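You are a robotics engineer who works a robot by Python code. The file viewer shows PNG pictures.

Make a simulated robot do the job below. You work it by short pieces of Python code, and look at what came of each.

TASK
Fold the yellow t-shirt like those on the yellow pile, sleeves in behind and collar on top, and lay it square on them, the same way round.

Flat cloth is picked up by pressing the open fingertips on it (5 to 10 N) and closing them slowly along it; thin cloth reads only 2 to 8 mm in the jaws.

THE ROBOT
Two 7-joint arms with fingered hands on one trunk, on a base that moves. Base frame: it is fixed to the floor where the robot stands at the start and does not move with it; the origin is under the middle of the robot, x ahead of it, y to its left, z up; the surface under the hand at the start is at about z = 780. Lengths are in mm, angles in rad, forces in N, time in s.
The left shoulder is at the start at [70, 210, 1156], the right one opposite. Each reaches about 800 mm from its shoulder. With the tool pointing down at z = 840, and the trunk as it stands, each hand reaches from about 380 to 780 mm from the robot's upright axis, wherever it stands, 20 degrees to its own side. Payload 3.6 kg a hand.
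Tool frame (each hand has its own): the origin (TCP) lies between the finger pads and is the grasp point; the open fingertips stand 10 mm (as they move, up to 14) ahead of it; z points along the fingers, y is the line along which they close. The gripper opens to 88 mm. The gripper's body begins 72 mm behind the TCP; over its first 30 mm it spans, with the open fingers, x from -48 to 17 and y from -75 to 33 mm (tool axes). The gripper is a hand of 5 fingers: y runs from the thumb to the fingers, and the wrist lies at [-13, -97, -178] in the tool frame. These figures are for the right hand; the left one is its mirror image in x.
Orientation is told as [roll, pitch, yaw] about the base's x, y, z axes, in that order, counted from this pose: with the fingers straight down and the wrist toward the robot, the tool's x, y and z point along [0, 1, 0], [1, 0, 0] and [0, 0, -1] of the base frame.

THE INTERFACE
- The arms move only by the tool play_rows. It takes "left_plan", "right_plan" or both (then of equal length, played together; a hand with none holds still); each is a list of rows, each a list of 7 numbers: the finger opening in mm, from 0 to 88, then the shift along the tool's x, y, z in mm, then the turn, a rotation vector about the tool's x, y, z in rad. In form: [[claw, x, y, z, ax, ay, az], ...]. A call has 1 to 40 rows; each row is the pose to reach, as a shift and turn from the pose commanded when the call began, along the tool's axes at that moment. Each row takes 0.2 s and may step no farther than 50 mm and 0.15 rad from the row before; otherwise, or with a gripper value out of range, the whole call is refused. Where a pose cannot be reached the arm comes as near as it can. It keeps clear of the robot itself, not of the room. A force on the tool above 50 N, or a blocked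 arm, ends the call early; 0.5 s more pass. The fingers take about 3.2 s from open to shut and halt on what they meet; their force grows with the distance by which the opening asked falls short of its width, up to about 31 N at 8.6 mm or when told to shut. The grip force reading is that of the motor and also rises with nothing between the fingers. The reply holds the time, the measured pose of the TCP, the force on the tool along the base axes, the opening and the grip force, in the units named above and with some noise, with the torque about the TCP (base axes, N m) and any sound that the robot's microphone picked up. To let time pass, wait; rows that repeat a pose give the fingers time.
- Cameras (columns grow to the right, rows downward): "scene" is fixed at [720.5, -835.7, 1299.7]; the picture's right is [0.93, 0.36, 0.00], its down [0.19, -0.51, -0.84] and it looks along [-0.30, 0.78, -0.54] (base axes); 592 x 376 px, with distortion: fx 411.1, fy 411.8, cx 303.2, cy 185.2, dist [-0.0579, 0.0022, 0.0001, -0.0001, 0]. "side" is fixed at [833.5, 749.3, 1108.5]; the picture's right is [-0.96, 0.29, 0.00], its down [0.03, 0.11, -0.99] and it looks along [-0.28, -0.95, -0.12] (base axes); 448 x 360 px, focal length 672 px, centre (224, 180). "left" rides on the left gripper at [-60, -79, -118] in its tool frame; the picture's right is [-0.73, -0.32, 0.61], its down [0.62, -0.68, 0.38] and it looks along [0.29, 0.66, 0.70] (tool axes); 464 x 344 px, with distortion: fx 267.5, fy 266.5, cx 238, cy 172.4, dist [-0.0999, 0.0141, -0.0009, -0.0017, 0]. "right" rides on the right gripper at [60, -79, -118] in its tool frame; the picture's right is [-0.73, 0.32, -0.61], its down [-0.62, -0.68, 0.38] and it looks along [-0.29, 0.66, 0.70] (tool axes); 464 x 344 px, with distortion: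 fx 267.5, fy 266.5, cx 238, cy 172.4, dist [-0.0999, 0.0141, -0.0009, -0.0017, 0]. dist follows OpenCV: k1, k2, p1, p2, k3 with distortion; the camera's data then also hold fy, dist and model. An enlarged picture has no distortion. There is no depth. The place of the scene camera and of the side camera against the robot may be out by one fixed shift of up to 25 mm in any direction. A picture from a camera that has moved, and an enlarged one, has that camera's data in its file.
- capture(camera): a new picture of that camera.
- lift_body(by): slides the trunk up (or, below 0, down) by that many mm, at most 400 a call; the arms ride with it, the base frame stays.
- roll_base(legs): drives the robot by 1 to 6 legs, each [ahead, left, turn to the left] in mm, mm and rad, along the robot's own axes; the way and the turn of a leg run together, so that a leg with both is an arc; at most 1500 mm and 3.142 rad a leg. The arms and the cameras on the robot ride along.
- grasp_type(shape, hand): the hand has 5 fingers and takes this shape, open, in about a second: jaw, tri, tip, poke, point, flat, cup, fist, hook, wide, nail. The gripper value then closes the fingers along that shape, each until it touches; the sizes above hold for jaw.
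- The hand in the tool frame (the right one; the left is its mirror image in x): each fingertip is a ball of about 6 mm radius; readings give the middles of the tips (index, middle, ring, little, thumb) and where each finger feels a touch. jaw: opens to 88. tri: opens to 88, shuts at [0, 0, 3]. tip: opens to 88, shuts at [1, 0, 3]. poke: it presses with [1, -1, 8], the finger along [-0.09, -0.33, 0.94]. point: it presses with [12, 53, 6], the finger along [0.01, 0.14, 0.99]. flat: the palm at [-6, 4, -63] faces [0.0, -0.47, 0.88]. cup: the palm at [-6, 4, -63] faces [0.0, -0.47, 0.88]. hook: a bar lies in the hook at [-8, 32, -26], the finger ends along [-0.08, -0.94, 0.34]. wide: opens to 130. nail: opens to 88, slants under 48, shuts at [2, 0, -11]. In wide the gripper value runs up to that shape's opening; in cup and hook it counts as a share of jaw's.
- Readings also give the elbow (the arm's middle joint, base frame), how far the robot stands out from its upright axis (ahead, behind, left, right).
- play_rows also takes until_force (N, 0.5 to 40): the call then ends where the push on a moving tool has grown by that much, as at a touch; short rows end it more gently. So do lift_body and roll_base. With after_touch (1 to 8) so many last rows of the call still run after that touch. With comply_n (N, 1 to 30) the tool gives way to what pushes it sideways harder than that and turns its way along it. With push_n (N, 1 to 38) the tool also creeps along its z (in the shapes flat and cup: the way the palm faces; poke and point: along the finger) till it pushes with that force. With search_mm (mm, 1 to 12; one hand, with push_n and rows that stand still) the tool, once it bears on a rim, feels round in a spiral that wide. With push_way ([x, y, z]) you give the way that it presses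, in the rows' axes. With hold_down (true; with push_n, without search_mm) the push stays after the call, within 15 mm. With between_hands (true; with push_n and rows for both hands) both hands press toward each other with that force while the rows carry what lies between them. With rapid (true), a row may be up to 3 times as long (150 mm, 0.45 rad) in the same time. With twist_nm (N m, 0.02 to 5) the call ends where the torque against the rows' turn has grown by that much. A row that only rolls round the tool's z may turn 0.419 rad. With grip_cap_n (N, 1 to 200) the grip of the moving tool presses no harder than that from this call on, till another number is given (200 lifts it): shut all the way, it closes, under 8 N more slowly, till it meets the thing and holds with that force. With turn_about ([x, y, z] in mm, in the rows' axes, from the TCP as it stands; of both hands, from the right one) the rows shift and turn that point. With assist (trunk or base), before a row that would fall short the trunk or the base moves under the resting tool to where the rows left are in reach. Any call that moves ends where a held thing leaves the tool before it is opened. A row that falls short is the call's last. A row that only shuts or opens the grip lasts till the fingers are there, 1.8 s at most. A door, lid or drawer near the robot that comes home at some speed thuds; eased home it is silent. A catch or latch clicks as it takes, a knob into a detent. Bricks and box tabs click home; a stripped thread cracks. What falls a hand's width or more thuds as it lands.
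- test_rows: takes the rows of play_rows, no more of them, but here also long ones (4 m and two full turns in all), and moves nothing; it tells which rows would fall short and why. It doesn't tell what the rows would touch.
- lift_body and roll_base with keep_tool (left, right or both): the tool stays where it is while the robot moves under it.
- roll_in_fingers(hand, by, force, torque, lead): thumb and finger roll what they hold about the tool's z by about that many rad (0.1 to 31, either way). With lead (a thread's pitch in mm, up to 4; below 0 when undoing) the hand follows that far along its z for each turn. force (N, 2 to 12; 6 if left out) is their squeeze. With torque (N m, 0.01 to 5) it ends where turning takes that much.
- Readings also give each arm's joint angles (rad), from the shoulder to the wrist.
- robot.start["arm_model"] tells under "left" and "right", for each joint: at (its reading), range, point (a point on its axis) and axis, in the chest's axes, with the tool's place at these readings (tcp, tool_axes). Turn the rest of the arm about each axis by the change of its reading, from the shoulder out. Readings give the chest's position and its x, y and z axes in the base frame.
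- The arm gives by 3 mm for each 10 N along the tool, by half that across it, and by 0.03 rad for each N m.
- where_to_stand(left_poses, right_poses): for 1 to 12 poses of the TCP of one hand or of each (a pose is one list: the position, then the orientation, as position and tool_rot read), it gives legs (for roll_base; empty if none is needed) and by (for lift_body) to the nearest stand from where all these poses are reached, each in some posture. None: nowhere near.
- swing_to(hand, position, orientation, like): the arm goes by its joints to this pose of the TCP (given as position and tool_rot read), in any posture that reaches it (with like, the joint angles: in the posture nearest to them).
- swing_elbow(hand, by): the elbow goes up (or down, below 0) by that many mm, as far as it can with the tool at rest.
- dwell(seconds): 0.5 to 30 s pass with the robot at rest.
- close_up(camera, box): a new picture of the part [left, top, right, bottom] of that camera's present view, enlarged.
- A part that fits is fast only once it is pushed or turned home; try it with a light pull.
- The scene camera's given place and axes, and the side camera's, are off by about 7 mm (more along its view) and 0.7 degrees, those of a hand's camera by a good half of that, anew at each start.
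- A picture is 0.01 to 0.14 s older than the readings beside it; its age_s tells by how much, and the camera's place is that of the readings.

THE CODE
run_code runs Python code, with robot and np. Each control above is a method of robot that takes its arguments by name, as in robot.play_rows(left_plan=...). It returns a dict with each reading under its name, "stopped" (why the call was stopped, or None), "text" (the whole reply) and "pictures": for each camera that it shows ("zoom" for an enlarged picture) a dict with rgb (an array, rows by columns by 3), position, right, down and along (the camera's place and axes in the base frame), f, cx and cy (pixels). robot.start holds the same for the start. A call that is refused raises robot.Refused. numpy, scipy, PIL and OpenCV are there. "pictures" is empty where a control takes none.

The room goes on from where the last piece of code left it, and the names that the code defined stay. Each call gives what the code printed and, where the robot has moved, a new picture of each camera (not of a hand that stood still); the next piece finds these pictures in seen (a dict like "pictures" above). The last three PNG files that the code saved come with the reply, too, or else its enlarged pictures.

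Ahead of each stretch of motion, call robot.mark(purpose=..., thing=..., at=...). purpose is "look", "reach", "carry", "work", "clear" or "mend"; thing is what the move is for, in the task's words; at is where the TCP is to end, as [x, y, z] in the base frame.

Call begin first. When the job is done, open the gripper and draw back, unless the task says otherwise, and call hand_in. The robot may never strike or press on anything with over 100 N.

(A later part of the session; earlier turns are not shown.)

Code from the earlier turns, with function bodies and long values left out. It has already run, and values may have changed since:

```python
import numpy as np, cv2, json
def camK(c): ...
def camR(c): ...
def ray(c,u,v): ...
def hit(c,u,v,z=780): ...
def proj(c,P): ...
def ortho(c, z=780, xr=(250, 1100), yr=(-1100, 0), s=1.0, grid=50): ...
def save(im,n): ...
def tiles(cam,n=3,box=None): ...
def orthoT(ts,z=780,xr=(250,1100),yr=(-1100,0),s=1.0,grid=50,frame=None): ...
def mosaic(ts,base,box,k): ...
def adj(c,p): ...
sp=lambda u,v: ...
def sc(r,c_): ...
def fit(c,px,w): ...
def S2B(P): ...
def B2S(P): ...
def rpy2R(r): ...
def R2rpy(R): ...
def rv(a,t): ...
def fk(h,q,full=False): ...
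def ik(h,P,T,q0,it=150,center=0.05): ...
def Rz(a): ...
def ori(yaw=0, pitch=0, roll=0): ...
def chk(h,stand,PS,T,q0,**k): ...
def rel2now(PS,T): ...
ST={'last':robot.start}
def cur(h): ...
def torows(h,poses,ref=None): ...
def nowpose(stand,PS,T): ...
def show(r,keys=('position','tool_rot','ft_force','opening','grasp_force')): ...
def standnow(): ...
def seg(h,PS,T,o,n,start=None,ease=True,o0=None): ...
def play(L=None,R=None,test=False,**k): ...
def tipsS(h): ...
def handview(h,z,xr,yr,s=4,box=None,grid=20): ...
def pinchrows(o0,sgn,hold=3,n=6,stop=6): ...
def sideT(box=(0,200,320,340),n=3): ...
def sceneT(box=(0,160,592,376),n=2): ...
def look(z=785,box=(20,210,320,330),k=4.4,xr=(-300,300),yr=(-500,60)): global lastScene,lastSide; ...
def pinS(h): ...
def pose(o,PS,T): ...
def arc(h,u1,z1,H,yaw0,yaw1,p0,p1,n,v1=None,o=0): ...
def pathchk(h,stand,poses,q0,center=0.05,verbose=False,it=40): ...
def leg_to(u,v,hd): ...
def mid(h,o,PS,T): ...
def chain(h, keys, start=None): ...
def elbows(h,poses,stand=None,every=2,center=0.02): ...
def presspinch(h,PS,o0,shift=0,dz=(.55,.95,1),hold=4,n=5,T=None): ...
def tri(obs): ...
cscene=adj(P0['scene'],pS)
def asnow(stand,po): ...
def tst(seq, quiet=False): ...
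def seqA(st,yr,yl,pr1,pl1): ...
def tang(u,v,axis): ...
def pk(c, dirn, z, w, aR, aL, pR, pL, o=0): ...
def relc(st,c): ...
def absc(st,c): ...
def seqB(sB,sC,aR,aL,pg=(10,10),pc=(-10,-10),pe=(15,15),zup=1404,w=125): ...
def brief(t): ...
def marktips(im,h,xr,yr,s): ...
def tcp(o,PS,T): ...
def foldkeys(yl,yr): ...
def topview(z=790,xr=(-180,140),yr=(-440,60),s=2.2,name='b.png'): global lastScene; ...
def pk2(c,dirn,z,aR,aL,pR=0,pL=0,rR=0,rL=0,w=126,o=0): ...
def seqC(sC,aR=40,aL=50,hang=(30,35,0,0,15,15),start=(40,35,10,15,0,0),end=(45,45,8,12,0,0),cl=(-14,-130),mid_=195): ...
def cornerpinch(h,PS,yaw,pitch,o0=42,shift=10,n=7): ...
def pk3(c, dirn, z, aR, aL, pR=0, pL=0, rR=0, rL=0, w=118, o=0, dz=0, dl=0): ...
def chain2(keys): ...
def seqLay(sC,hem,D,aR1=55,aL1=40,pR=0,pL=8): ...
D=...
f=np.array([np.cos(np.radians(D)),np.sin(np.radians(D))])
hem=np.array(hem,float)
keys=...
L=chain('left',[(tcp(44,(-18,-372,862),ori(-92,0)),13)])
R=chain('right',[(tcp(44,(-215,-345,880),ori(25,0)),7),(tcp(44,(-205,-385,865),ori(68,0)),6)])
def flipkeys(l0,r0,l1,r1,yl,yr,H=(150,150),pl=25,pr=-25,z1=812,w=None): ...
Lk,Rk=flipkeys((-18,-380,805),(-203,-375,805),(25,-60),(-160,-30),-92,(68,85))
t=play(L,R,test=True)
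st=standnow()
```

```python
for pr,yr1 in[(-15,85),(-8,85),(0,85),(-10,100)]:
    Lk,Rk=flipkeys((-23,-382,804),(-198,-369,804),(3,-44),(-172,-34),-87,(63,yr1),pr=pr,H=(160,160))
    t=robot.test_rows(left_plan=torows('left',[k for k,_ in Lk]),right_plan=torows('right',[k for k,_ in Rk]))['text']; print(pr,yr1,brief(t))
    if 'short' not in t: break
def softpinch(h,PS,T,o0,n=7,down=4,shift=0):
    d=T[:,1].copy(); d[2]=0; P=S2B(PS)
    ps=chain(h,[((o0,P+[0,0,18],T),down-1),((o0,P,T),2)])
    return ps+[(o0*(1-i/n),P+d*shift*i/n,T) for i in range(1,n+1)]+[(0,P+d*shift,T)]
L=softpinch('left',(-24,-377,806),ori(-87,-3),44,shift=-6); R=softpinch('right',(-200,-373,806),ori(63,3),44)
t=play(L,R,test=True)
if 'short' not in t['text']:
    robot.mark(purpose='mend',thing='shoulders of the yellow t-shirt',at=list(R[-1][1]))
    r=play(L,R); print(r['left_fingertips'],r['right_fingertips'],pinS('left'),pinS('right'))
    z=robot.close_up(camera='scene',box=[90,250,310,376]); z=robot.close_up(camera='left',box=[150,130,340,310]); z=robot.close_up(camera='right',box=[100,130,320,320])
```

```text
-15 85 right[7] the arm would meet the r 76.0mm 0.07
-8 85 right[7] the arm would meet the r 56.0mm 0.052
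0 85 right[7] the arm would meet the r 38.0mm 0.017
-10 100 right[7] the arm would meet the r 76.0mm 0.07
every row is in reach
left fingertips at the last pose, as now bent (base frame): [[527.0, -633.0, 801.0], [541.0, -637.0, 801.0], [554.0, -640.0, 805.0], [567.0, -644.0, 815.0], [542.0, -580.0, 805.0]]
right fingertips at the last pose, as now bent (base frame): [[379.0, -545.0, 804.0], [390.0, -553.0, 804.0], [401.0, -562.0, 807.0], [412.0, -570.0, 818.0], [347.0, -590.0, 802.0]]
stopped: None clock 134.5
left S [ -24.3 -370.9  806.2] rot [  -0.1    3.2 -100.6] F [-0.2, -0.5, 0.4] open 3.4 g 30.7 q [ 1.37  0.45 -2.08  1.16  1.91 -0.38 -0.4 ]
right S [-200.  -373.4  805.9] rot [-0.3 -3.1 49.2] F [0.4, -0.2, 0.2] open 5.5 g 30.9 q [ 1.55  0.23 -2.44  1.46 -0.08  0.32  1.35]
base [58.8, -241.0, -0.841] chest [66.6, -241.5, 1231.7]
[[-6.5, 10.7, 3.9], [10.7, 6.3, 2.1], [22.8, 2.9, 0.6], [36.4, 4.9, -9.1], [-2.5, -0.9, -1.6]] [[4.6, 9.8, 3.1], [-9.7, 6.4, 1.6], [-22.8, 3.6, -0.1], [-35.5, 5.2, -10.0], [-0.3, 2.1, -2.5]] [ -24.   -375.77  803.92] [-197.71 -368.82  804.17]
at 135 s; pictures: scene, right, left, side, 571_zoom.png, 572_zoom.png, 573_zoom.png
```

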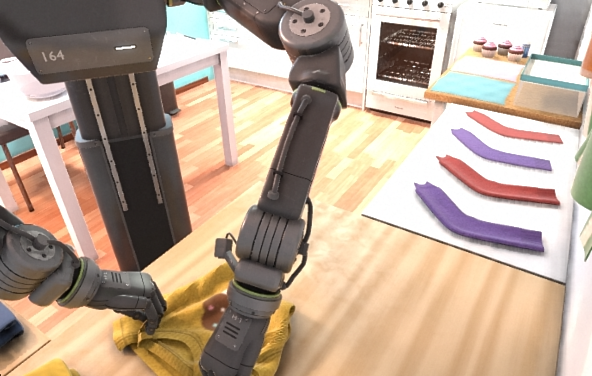

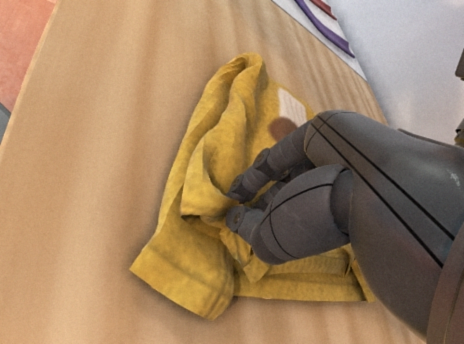

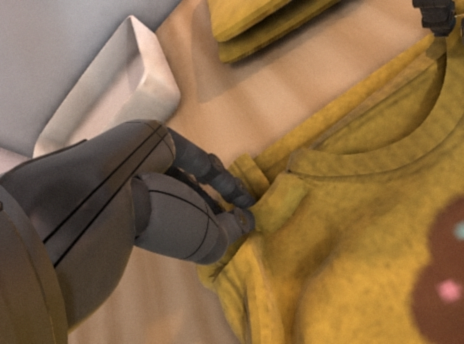

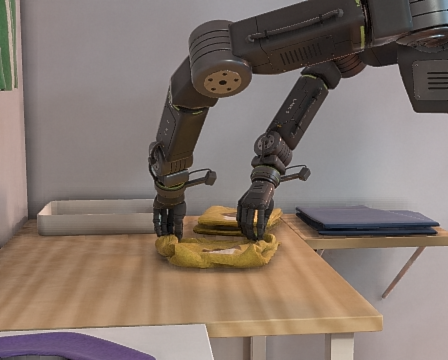

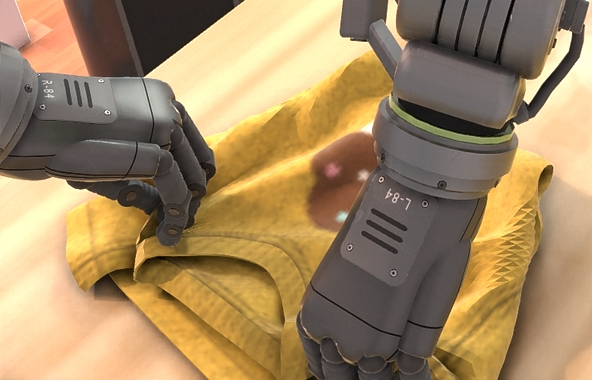

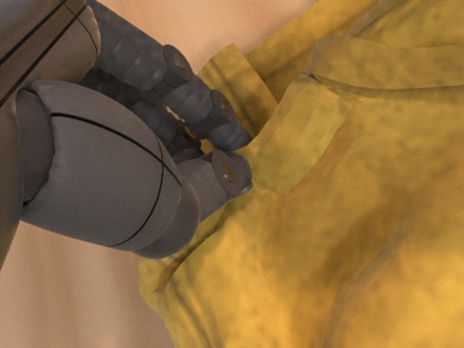

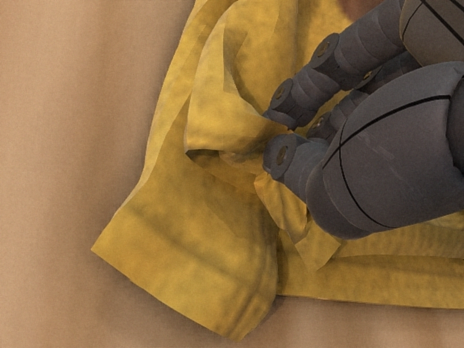

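```python
l0,r0=pinS('left'),pinS('right')
for st in [(-600,-215,-5,1230),(-600,-215,5,1230),(-590,-200,10,1230),(-610,-180,5,1230)]:
    for pr,yr1 in[(-15,80),(-5,80)]:
        Lk,Rk=flipkeys(l0,r0,(3,-44),(-172,-34),(-87,-80),(63,yr1),pr=pr,pl=20,H=(160,160))
        seq=[(st,pose(0,l0,ori(-87,-3)),pose(0,r0,ori(63,3)))]+[(st,a[0],b[0]) for a,b in zip(Lk,Rk)]
        print(st,pr,yr1,brief(tst(seq,True)))
```

```text
(-600, -215, -5, 1230) -15 80 left[1] the arm is stretched 28.0mm 0.07
(-600, -215, -5, 1230) -5 80 left[1] the arm is stretched 28.0mm 0.07 | right[8] joint 2, 3 at its end (1 40.0mm 0.017
(-600, -215, 5, 1230) -15 80 left[1, 2, 3, 8] the arm is stretched 90.0mm 0.209
(-600, -215, 5, 1230) -5 80 left[1, 2, 3, 8] the arm is stretched 90.0mm 0.209
(-590, -200, 10, 1230) -15 80 left[1, 2, 3, 8] the arm would meet the r 120.0mm 0.244
(-590, -200, 10, 1230) -5 80 left[1, 2, 3, 8] the arm would meet the r 120.0mm 0.244
(-610, -180, 5, 1230) -15 80 left[1, 2, 3, 8] the arm is stretched 130.0mm 0.244
(-610, -180, 5, 1230) -5 80 left[1, 2, 3, 8] the arm is stretched 130.0mm 0.244
at 136 s; pictures: scene, side
```

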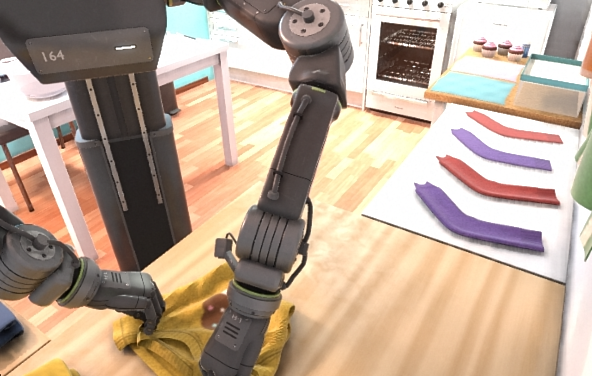

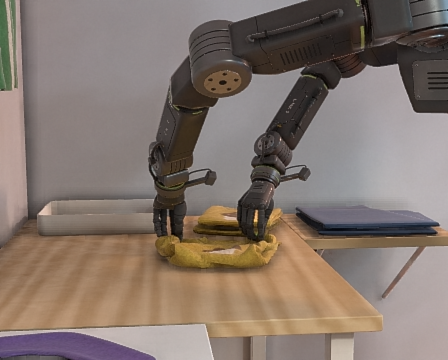

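```python
SD=(-590,-222,-3,1230)
Lk,Rk=flipkeys(l0,r0,(3,-44),(-172,-34),(-87,-80),(63,78),pr=-15,pl=20,H=(158,158))
print(brief(tst([(SD,a[0],b[0]) for a,b in list(zip(Lk,Rk))[3:]],True)))
L=chain('left',Lk[:4]); R=chain('right',Rk[:4])
t=play(L,R,test=True)
if 'short' not in t['text']:
    robot.mark(purpose='mend',thing='collar half of the yellow t-shirt',at=list(R[-1][1]))
    r=play(L,R)
    z=robot.close_up(camera='side',box=[110,130,330,300]); z=robot.close_up(camera='scene',box=[90,180,380,376])
```

```text
right[4] the arm would meet the r 69.0mm 0.035
every row is in reach
left fingertips at the last pose, as now bent (base frame): [[580.0, -460.0, 965.0], [594.0, -454.0, 966.0], [611.0, -453.0, 968.0], [624.0, -454.0, 978.0], [583.0, -450.0, 969.0]]
right fingertips at the last pose, as now bent (base frame): [[417.0, -397.0, 963.0], [429.0, -412.0, 966.0], [438.0, -420.0, 967.0], [449.0, -424.0, 978.0], [419.0, -405.0, 970.0]]
stopped: None clock 139.7
left S [ -11.  -204.2  968.2] rot [  0.1 -10.  -97.1] F [0.0, 0.5, -1.0] open 0.2 g 30.8 q [ 1.72  1.24 -2.09  1.88  1.89 -0.41 -0.5 ]
right S [-186.2 -205.1  968.5] rot [ 0.1  7.6 57.2] F [0.5, -0.3, -0.1] open 0.0 g 31.4 q [ 2.03 -0.17 -2.27  1.69 -0.57  0.38  2.37]
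base [58.8, -241.0, -0.841] chest [67.2, -239.6, 1231.1]
at 140 s; pictures: scene, right, left, side, 587_zoom.png, 588_zoom.png
```

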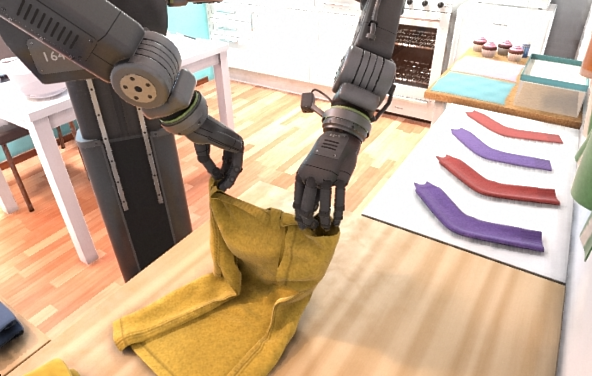

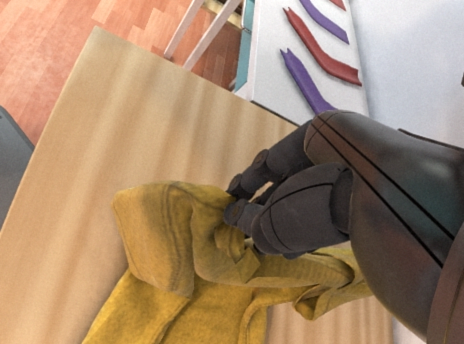

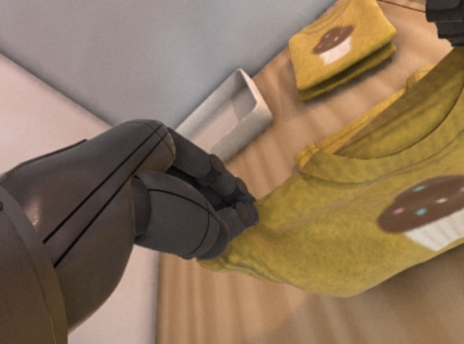

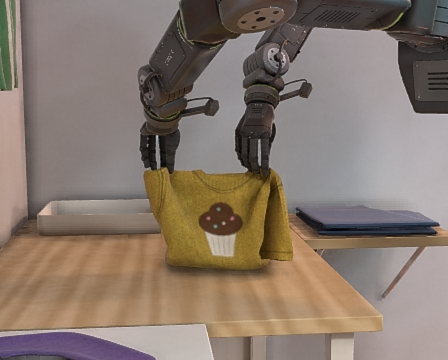

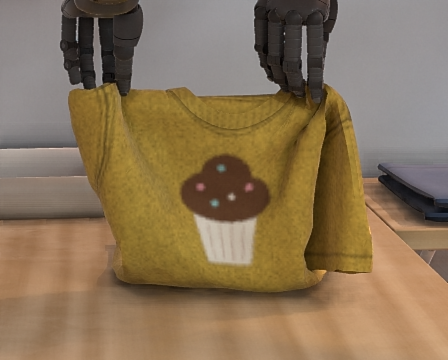

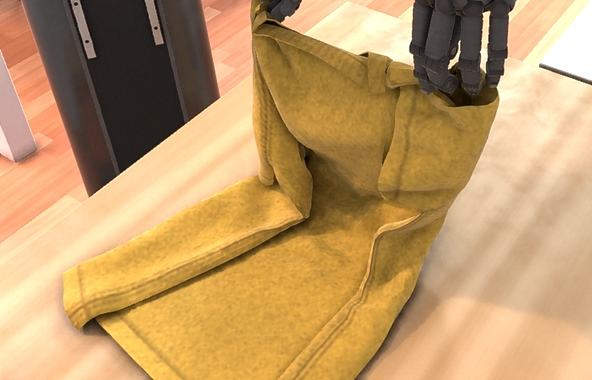

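```python
la,ra=pinS('left'),pinS('right'); print(la,ra)
def down(yr1,pr,pl=20,yl1=-80,l1=(3,-44),r1=(-172,-34),z1=812):
    out=[]
    for s,hh,n in[(.36,.82,3),(.74,.42,3),(1,0,3)]:
        pL=la[:2]+(np.array(l1)-la[:2])*s; pR=ra[:2]+(np.array(r1)-ra[:2])*s
        out.append(((pose(0,(*pL,z1+(la[2]-z1)*hh),ori(-83.5+(yl1+83.5)*s,10+(pl-10)*s)),pose(0,(*pR,z1+(ra[2]-z1)*hh),ori(70.5+(yr1-70.5)*s,-7.5+(pr+7.5)*s))),n))
    return out
for st in [(-590,-222,-3,1230),(-570,-222,4,1230),(-580,-200,8,1230),(-560,-240,10,1230)]:
    for yr1,pr in[(60,-20),(60,-8),(78,-25),(45,-10)]:
        seq=[(st,(0,*cur('left')),(0,*cur('right')))]+[(st,*k) for k,_ in down(yr1,pr)]
        print(st,yr1,pr,brief(tst(seq,True)))
```

```text
[ -10.43 -209.41  967.1 ] [-184.71 -200.72  965.85]
(-590, -222, -3, 1230) 60 -20 right[3, 4] the arm would meet the r 73.0mm 0.087
(-590, -222, -3, 1230) 60 -8 right[3] the arm would meet the r 32.0mm 0.017
(-590, -222, -3, 1230) 78 -25 right[3, 4] the arm would meet the r 26.0mm 0.035
(-590, -222, -3, 1230) 45 -10 right[2, 3, 4] joint 3, 7 at its end (1 44.0mm 0.122
(-570, -222, 4, 1230) 60 -20 every row is in reach
(-570, -222, 4, 1230) 60 -8 every row is in reach
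(-570, -222, 4, 1230) 78 -25 every row is in reach
(-570, -222, 4, 1230) 45 -10 every row is in reach
(-580, -200, 8, 1230) 60 -20 left[4] the arm is stretched 14.0mm 0.0 | right[1, 2, 3, 4] joint 3, 7 at its end (1 80.0mm 0.279
(-580, -200, 8, 1230) 60 -8 left[4] the arm is stretched 14.0mm 0.0 | right[1, 2, 3, 4] joint 3, 7 at its end (1 80.0mm 0.279
(-580, -200, 8, 1230) 78 -25 left[4] the arm is stretched 14.0mm 0.0 | right[1, 2, 3, 4] joint 3, 7 at its end (1 80.0mm 0.279
(-580, -200, 8, 1230) 45 -10 left[4] the arm is stretched 14.0mm 0.0 | right[1, 2, 3, 4] joint 3, 7 at its end (1 80.0mm 0.279
(-560, -240, 10, 1230) 60 -20 left[4] the arm is stretched 6.0mm 0.0
(-560, -240, 10, 1230) 60 -8 left[4] the arm is stretched 6.0mm 0.0
(-560, -240, 10, 1230) 78 -25 left[4] the arm is stretched 6.0mm 0.0
(-560, -240, 10, 1230) 45 -10 left[4] the arm is stretched 6.0mm 0.0
at 140 s; pictures: scene, side
```

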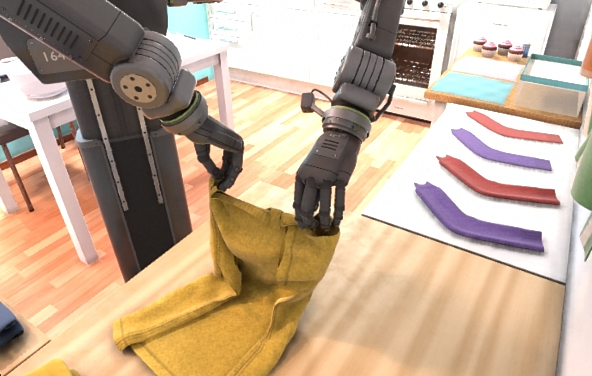

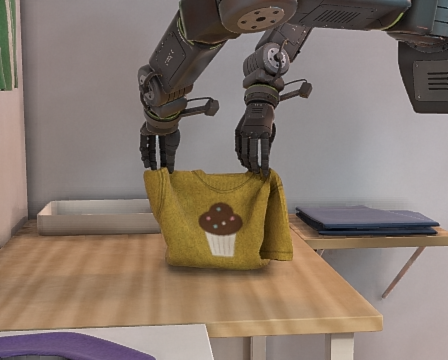

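```python
def legs_via(*pts):
    s=list(standnow()[:3]); out=[]
    for u,v,hd in pts:
        th=np.radians(hd-s[2]); d=Rz(-np.radians(s[2])-th/2)@np.array([u-s[0],v-s[1],0])
        if abs(th)>1e-3: d=d*(th/2)/np.sin(th/2)
        out.append([float(d[0]),float(d[1]),float(th)]); s=[u,v,hd]
    return out
lg=legs_via((-596,-178,-30),(-570,-224,4)); print(lg)
robot.mark(purpose='mend',thing='collar half of the yellow t-shirt',at=list(ST['last']['right_position']))
r=show(robot.roll_base(legs=lg,keep_tool='both')); print(standnow(),pinS('left'),pinS('right'))
```

```text
[[4.580494031542426, -61.039373281839815, 0.08015866119028899], [36.210329117801216, -39.55004086663059, 0.5934119456780721]]
stopped: None clock 145.2
left S [ -12.  -206.6  968.1] rot [ -0.1 -10.2 -97.2] F [-0.3, 0.7, -1.4] open 0.0 g 30.4 q [ 1.52  0.67 -1.83  1.44  2.26 -0.66 -0.98]
right S [-186.4 -207.   968.7] rot [ 0.2  7.5 56.8] F [0.4, 0.1, 0.0] open 0.0 g 30.9 q [ 2.23 -0.06 -2.53  1.97 -0.45  0.04  2.61]
base [27.9, -318.1, -0.364] chest [32.5, -321.1, 1230.8]
(np.float64(-581.7530067796702), np.float64(-211.3577278048124), np.float64(-7.224601454759209), np.float64(1230.8)) [ -11.4  -211.81  967.02] [-184.84 -202.61  966.06]
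at 145 s; pictures: scene, side
```

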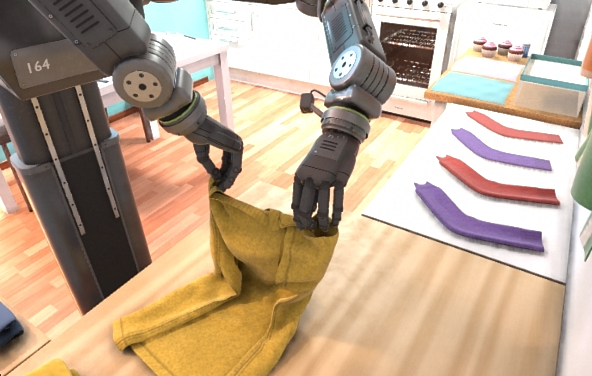

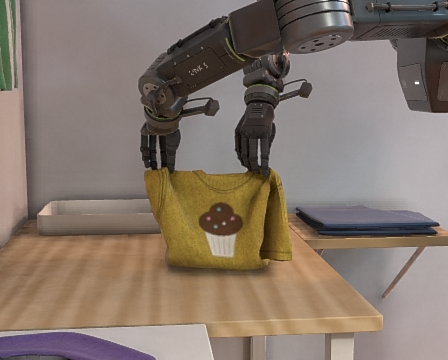

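```python
print(r['text'][:600]); print(B2S(r['right_elbow']))
la,ra=pinS('left'),pinS('right')
for yr1,pr in[(60,-20),(60,-8),(78,-25),(45,-10),(85,-10),(85,5),(70,10),(50,10),(100,0)]:
    L,R=chain2(down(yr1,pr))
    print(yr1,pr,brief(robot.test_rows(left_plan=torows('left',L),right_plan=torows('right',R))['text']))
```

```text
clock: 145.2
left_position: [587.3, -450.9, 968.1]
left_tool_rot: [-0.002, -0.178, -1.696]
left_ft_force: [-0.3, 0.7, -1.4]
left_torque: [-0.17, 0.05, 0.04]
left_opening: 0.0
left_grasp_force: 30.4
left_shape: jaw
left_fingertips: [[-7.2, 11.1, 5.1], [6.2, 4.6, 2.2], [23.2, 0.0, 0.1], [37.5, 2.5, -9.9], [-5.9, 2.9, -1.1]]
left_joint angles: [1.525, 0.665, -1.833, 1.436, 2.262, -0.656, -0.979]
left_elbow: [470.0, -85.0, 1212.0]
right_position: [417.7, -410.2, 968.7]
right_tool_rot: [0.003, 0.131, 0.991]
right_ft_force: [0.4, 0.1, 0.0]
right_torque: [0.0, 0.02, 0.01]
right_opening: 0.0
right_gra
[-284.41 -425.12 1399.  ]
60 -20 right[4, 5, 6, 7, 8, 9] the arm would meet the r 29.0mm 0.035
60 -8 right[5] the arm would meet the r 32.0mm 0.017
78 -25 right[5, 6, 7, 8, 9] the arm would meet the r 29.0mm 0.035
45 -10 right[4] the arm would meet the r 8.0mm 0.017
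85 -10 every row is in reach
left fingertips at the last pose, as n
85 5 every row is in reach
left fingertips at the last pose, as n
70 10 every row is in reach
left fingertips at the last pose, as n
50 10 every row is in reach
left fingertips at the last pose, as n
100 0 every row is in reach
left fingertips at the last pose, as n
at 145 s; pictures: scene, side
```

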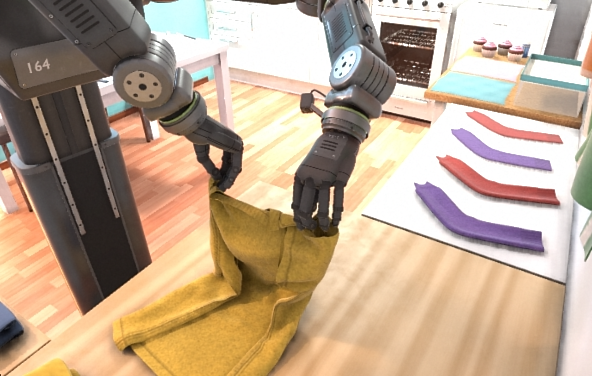

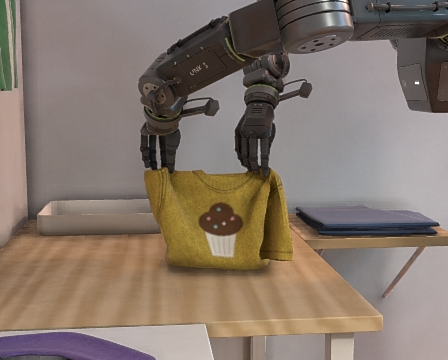

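```python
L,R=chain2(down(85,-4,z1=806))
t=play(L,R,test=True)
if 'short' not in t['text']:
    robot.mark(purpose='mend',thing='collar half of the yellow t-shirt',at=list(R[-1][1]))
    r=play(L,R); print(B2S(r['right_elbow']))
    look(z=790,box=(90,200,320,320),k=5,xr=(-330,130),yr=(-500,60))
```

```text
every row is in reach
left fingertips at the last pose, as now bent (base frame): [[633.0, -302.0, 805.0], [647.0, -295.0, 805.0], [664.0, -292.0, 806.0], [677.0, -291.0, 816.0], [635.0, -293.0, 808.0]]
right fingertips at the last pose, as now bent (base frame): [[468.0, -238.0, 803.0], [481.0, -252.0, 805.0], [492.0, -259.0, 807.0], [505.0, -260.0, 818.0], [470.0, -246.0, 809.0]]
stopped: None clock 147.9
left S [  1.9 -38.6 805.8] rot [  0.2 -20.  -93.7] F [-0.5, 0.4, -0.4] open 0.0 g 30.8 q [ 0.89  0.73 -1.29  0.85  2.48 -0.99 -1.8 ]
right S [-172.7  -38.8  807.9] rot [ 0.3  4.2 71.2] F [0.1, 0.0, 0.0] open 0.0 g 30.7 q [ 1.44 -0.35 -2.32  1.13 -1.09  0.33  2.75]
base [27.8, -318.1, -0.364] chest [32.5, -319.6, 1231.0]
[-253.76 -339.47 1174.  ]
at 148 s; pictures: scene, right, left, side, a.png, b.png
```

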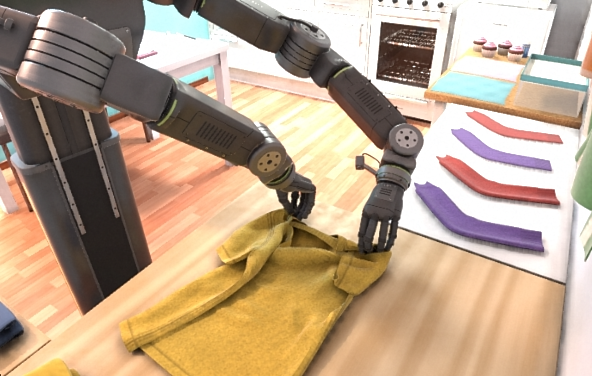

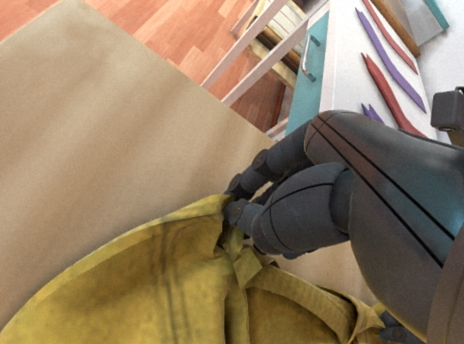

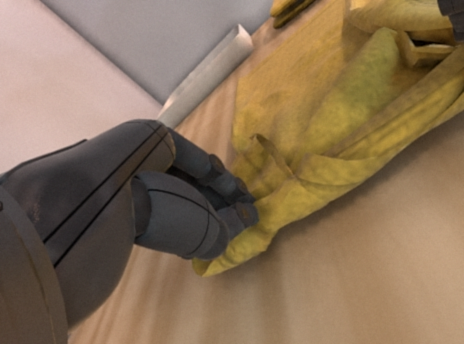

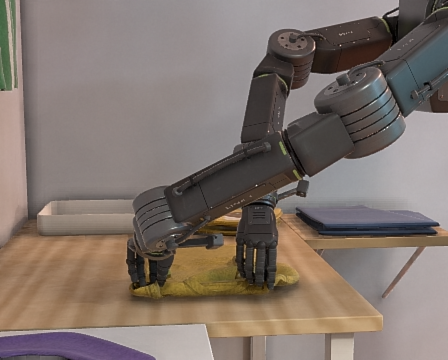

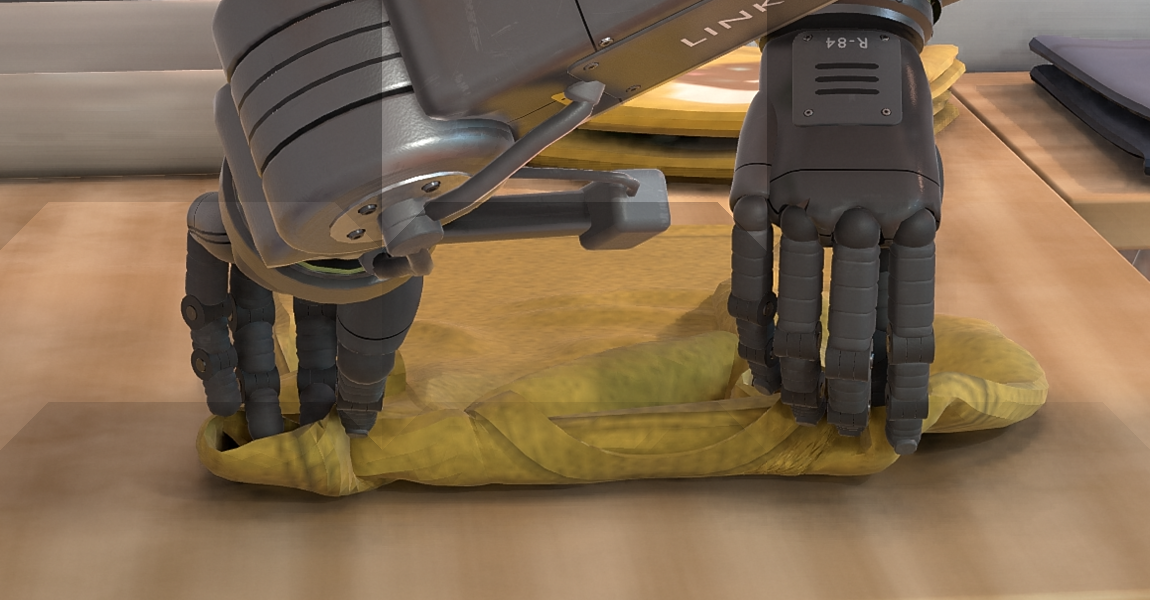

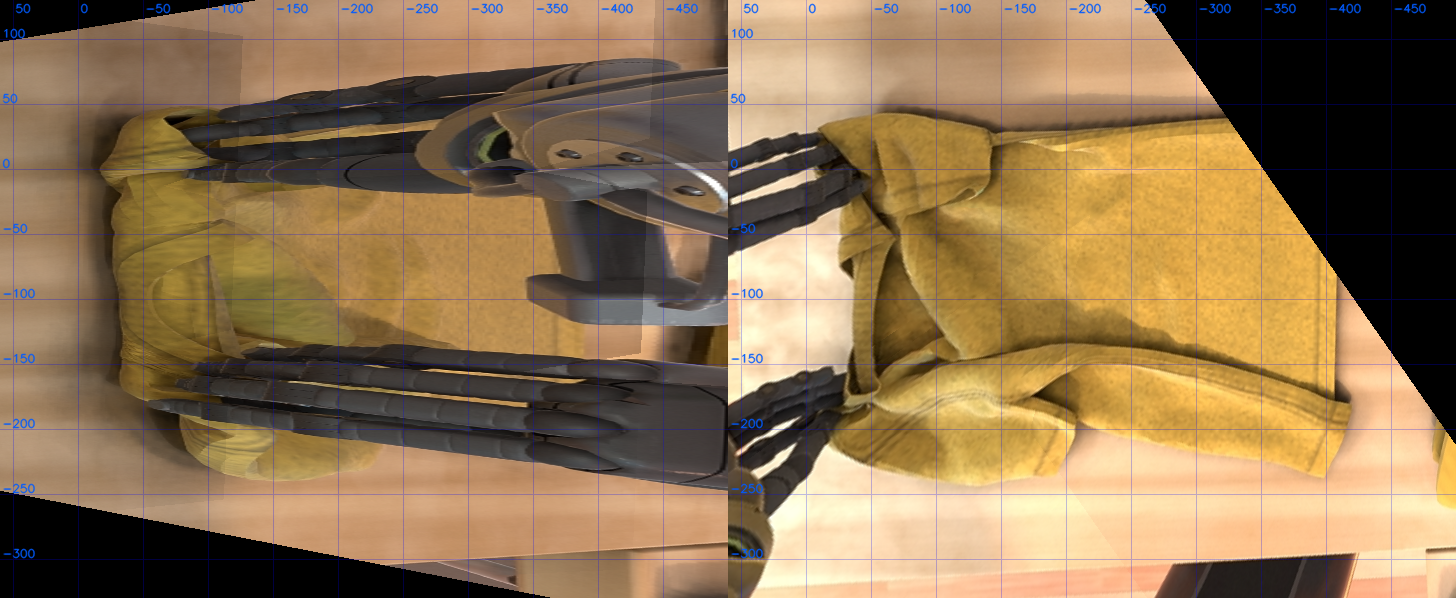

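```python
def relkeys(yr,pr):
    Lk=[(pose(0,(4,-18,803),ori(-80,18)),2),(pose(16,(4,-17,804),ori(-80,13)),2),(pose(28,(3,-14,799),ori(-78,3)),2),(pose(30,(0,35,797),ori(-72,0)),3),(pose(34,(-10,45,850),ori(-55,0)),3)]
    Rk=[(pose(0,(-172,-10,803),ori(yr,pr)),2),(pose(16,(-172,-9,805),ori(yr,pr+4)),2),(pose(28,(-172,-6,803),ori(yr,pr+10)),2),(pose(30,(-172,32,802),ori(yr,pr+18)),3),(pose(34,(-190,10,860),ori(yr,pr+14)),3)]
    return chain('left',Lk),chain('right',Rk)
for yr,pr in[(88,3),(95,5),(85,10),(100,10)]:
    L,R=relkeys(yr,pr); t=robot.test_rows(left_plan=torows('left',L),right_plan=torows('right',R))['text']; print(yr,pr,brief(t))
    if 'short' not in t: break
if 'short' not in t:
    robot.mark(purpose='mend',thing='collar of the yellow t-shirt',at=list(R[-1][1]))
    r=play(L,R)
    look(z=790,box=(90,200,320,330),k=5,xr=(-330,130),yr=(-500,60))
```

```text
88 3 every row is in reach
left fingertips at the last pose, as n
stopped: None clock 151.2
left S [-12.2  49.5 852.3] rot [ -0.1   0.1 -68.6] F [-0.1, -0.2, -0.4] open 31.7 g 0.0 q [ 1.16  1.09 -1.64  1.4   1.97 -0.6  -0.85]
right S [-189.9    4.5  860.5] rot [ -0.2 -17.3  74.6] F [0.0, -0.7, -0.8] open 34.6 g 0.0 q [ 1.04 -0.07 -1.69  1.3  -1.68  0.46  2.67]
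base [27.8, -318.0, -0.364] chest [32.7, -319.4, 1230.7]
at 151 s; pictures: scene, right, left, side, a.png, b.png
```

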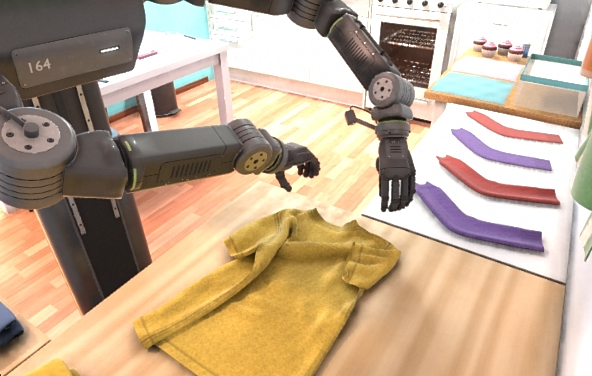

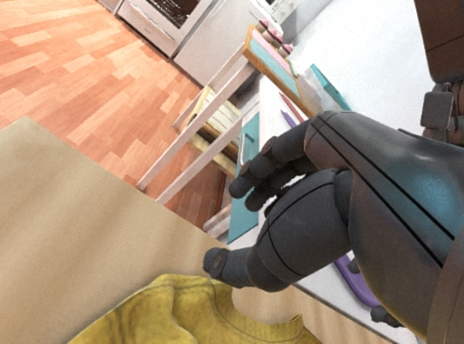

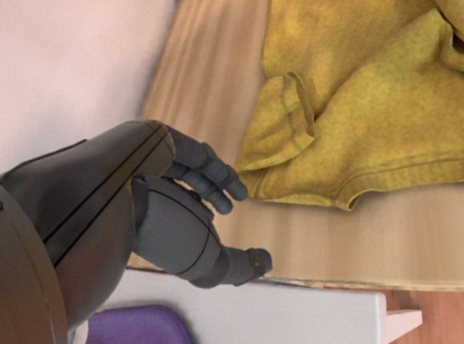

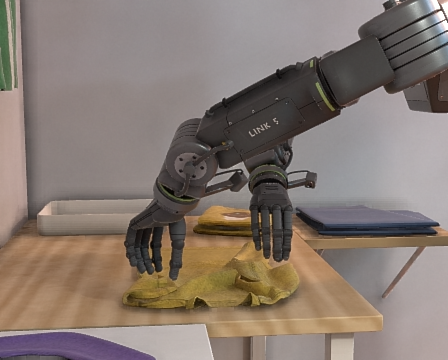

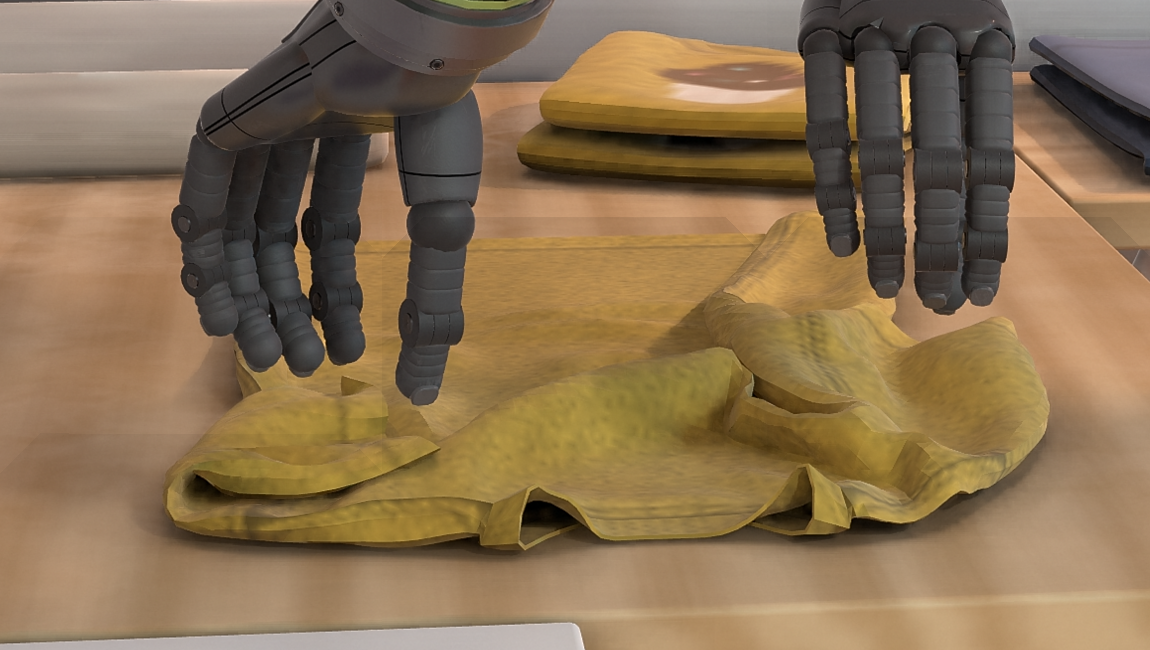

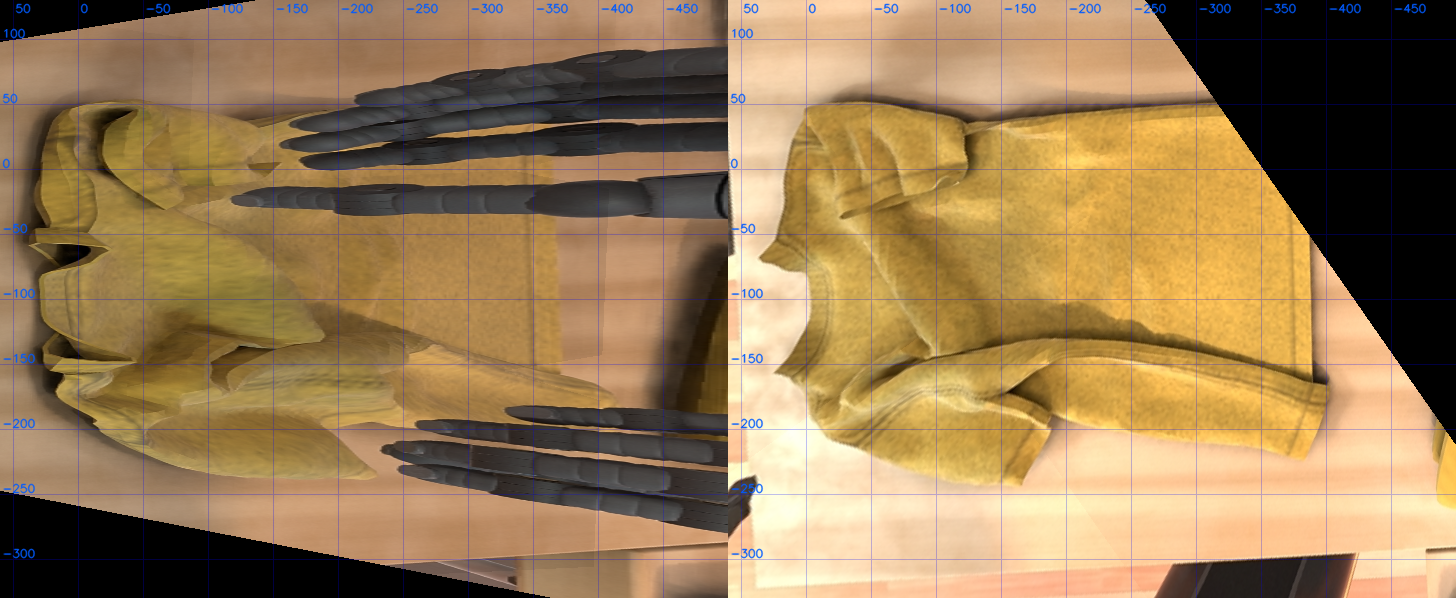

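```python
ts=sceneT((120,190,420,376),3); c0=dict(cscene); 
save(mosaic(ts,c0,(115,190,420,376),4.2),'a.png')
save(orthoT(ts,792,xr=(-280,90),yr=(-420,70),s=2.6,frame=S2B,grid=25),'b.png')
z=robot.close_up(camera='left',box=[225,0,464,230]); save(cv2.resize(z['pictures']['zoom']['rgb'],None,fx=2,fy=2,interpolation=cv2.INTER_CUBIC),'c.png')
```

```text
at 151 s; pictures: a.png, b.png, c.png
```

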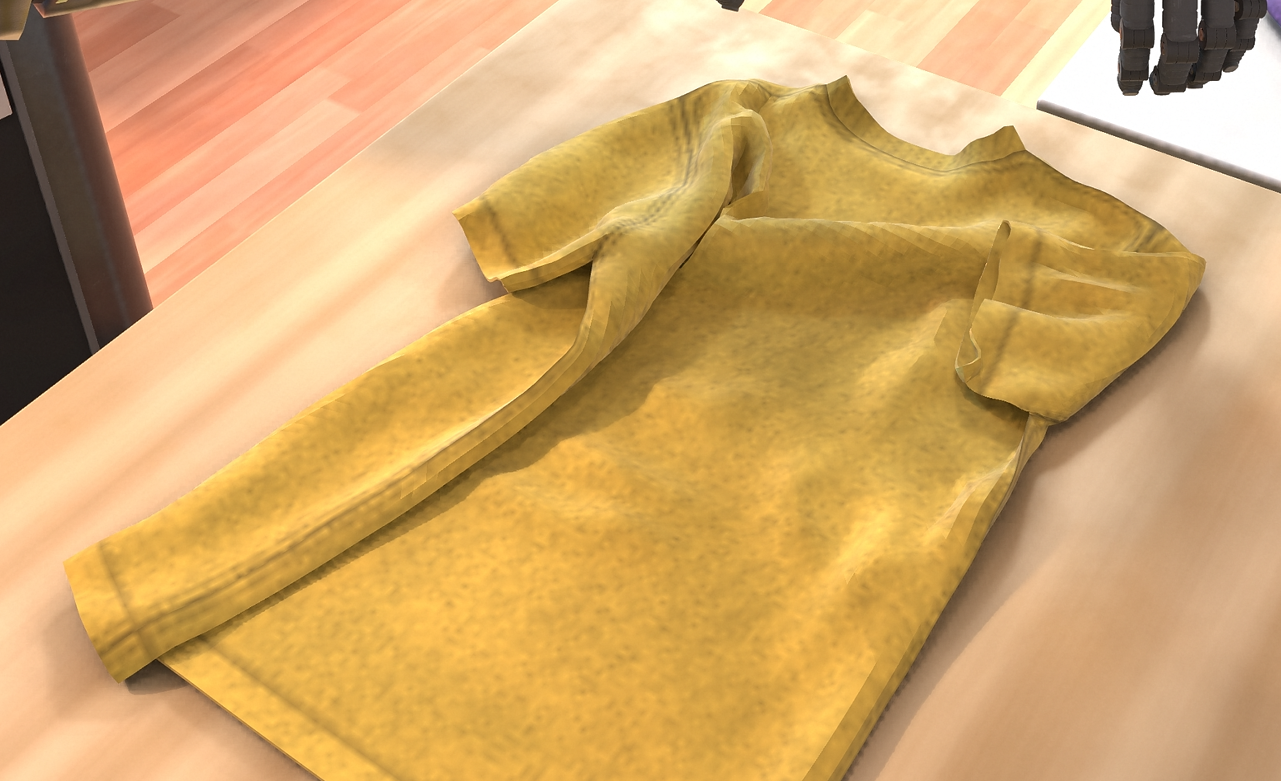

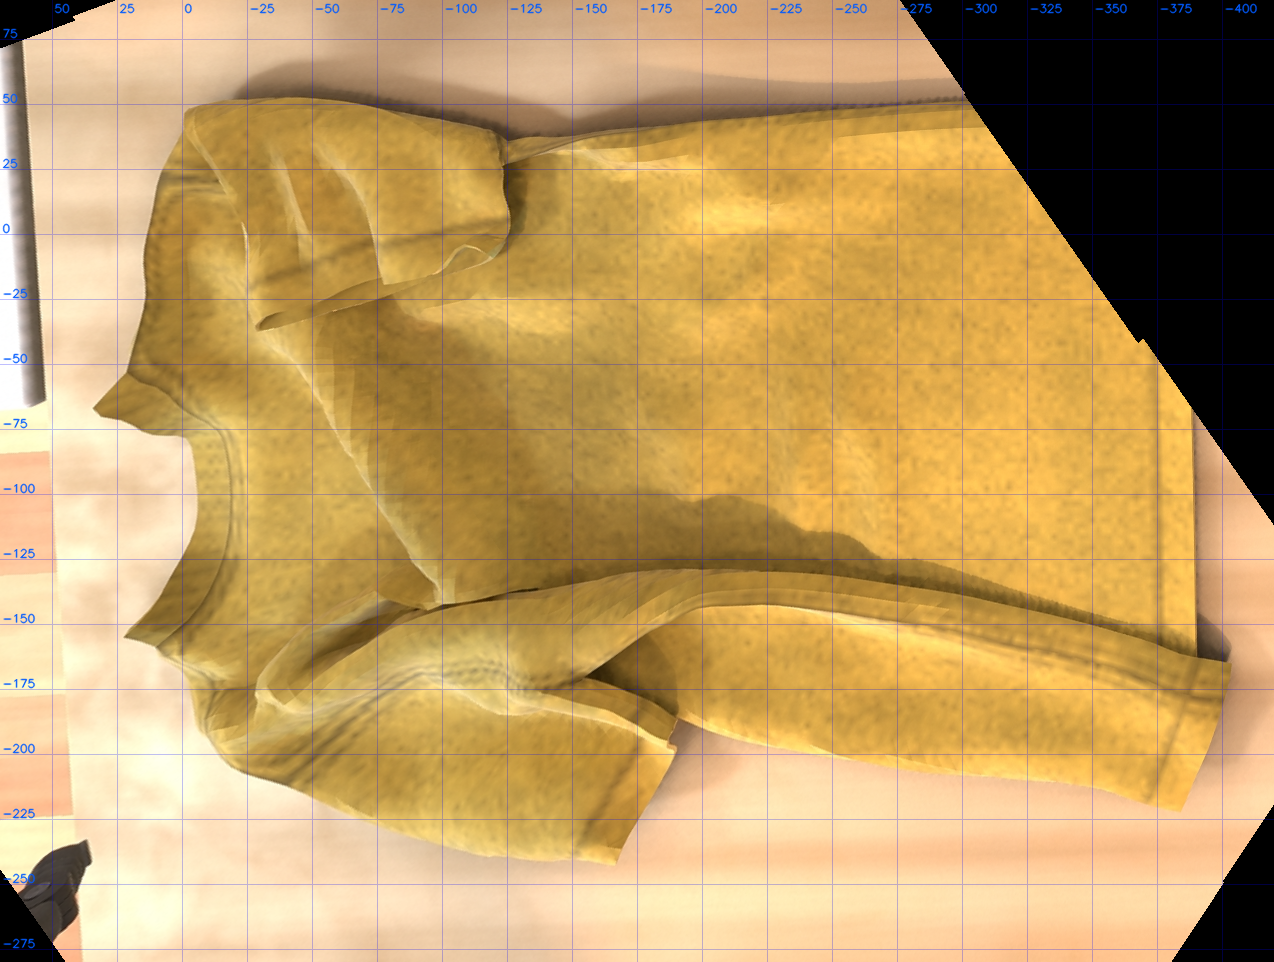

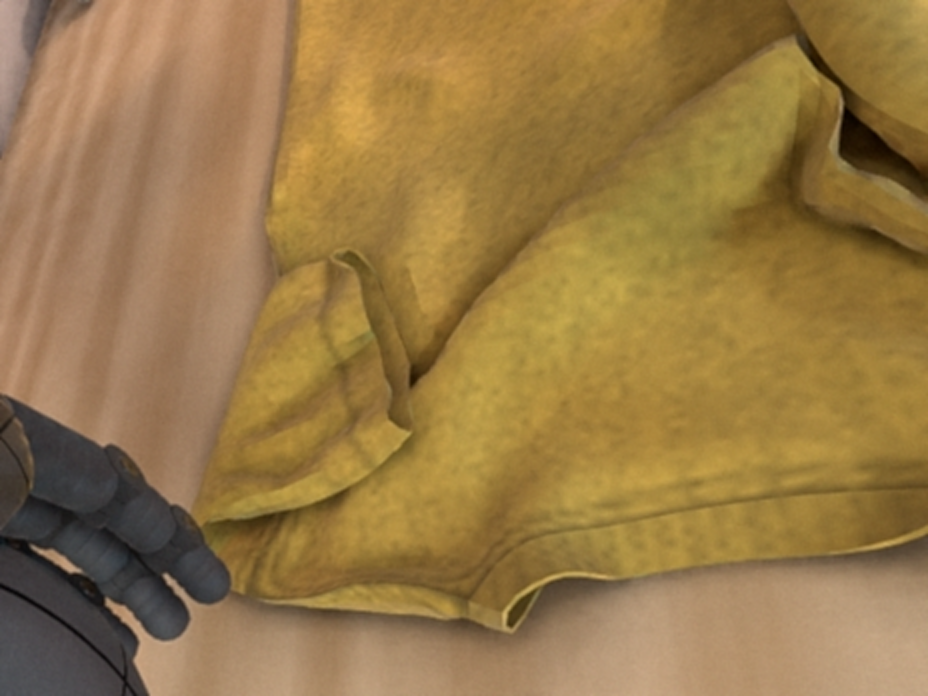

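```python
print(standnow())
R=chain('right',[(tcp(40,(-120,-130,880),ori(50,5)),6),(tcp(40,(-50,-240,830),ori(15,0)),7),(tcp(40,(-50,-240,792),ori(15,0)),2)])
print(brief(robot.test_rows(right_plan=torows('right',R))['text'])); elbows('right',R,every=2)
for yaw in (0,-20,-40):
    L=[tcp(14,(-150,-20,880),ori(yaw,0)),tcp(14,(-208,-65,830),ori(yaw,0)),tcp(14,(-208,-65,792),ori(yaw,0)),tcp(14,(-268,-20,792),ori(yaw,0)),tcp(14,(-268,-20,840),ori(yaw,0)),tcp(34,(-285,-120,792),ori(yaw,0))]
    print(yaw,brief(robot.test_rows(left_plan=torows('left',L))['text']))
```

```text
(np.float64(-581.9598390666614), np.float64(-209.65854552940516), np.float64(-7.2406613208705455), np.float64(1230.7))
right[8, 9, 10, 11, 12, 13, 14, 15] joint 5, 7 at its end (1 7.0mm 0.035
   right 0 [-178.  -21.  868.] [ 1.06  0.01 -1.68  1.4  -1.9   0.48  2.96] 0.0 [-273. -432. 1080.]
   right 2 [-154.  -68.  876.] [ 0.66  0.05 -1.15  1.55 -2.36  0.94  2.97] 0.0 [-342. -440.  997.]
   right 4 [-131. -111.  880.] [ 0.46 -0.02 -0.86  1.63 -2.65  1.18  2.98] 0.0 [-384. -416.  966.]
   right 6 [-108. -150.  879.] [ 0.37 -0.09 -0.69  1.65 -2.85  1.28  2.99] 0.0 [-405. -396.  957.]
   right 8 [ -82. -192.  869.] [ 0.37 -0.08 -0.56  1.6  -2.85  1.26  2.99] 7.1 [-403. -404.  957.]
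   right 10 [ -60. -226.  851.] [ 0.38 -0.07 -0.45  1.51 -2.85  1.21  2.99] 15.9 [-400. -410.  958.]
   right 12 [ -50. -240.  830.] [ 0.37 -0.08 -0.36  1.42 -2.85  1.14  2.99] 28.4 [-401. -409.  957.]
   right 14 [ -50. -240.  792.] [ 0.37 -0.07 -0.39  1.3  -2.85  1.01  2.99] 26.0 [-403. -409.  957.]
0 every row is in reach
left fingertips at the last pose, as n
-20 every row is in reach
left fingertips at the last pose, as n
-40 every row is in reach
left fingertips at the last pose, as n
at 151 s; pictures: scene, side
```

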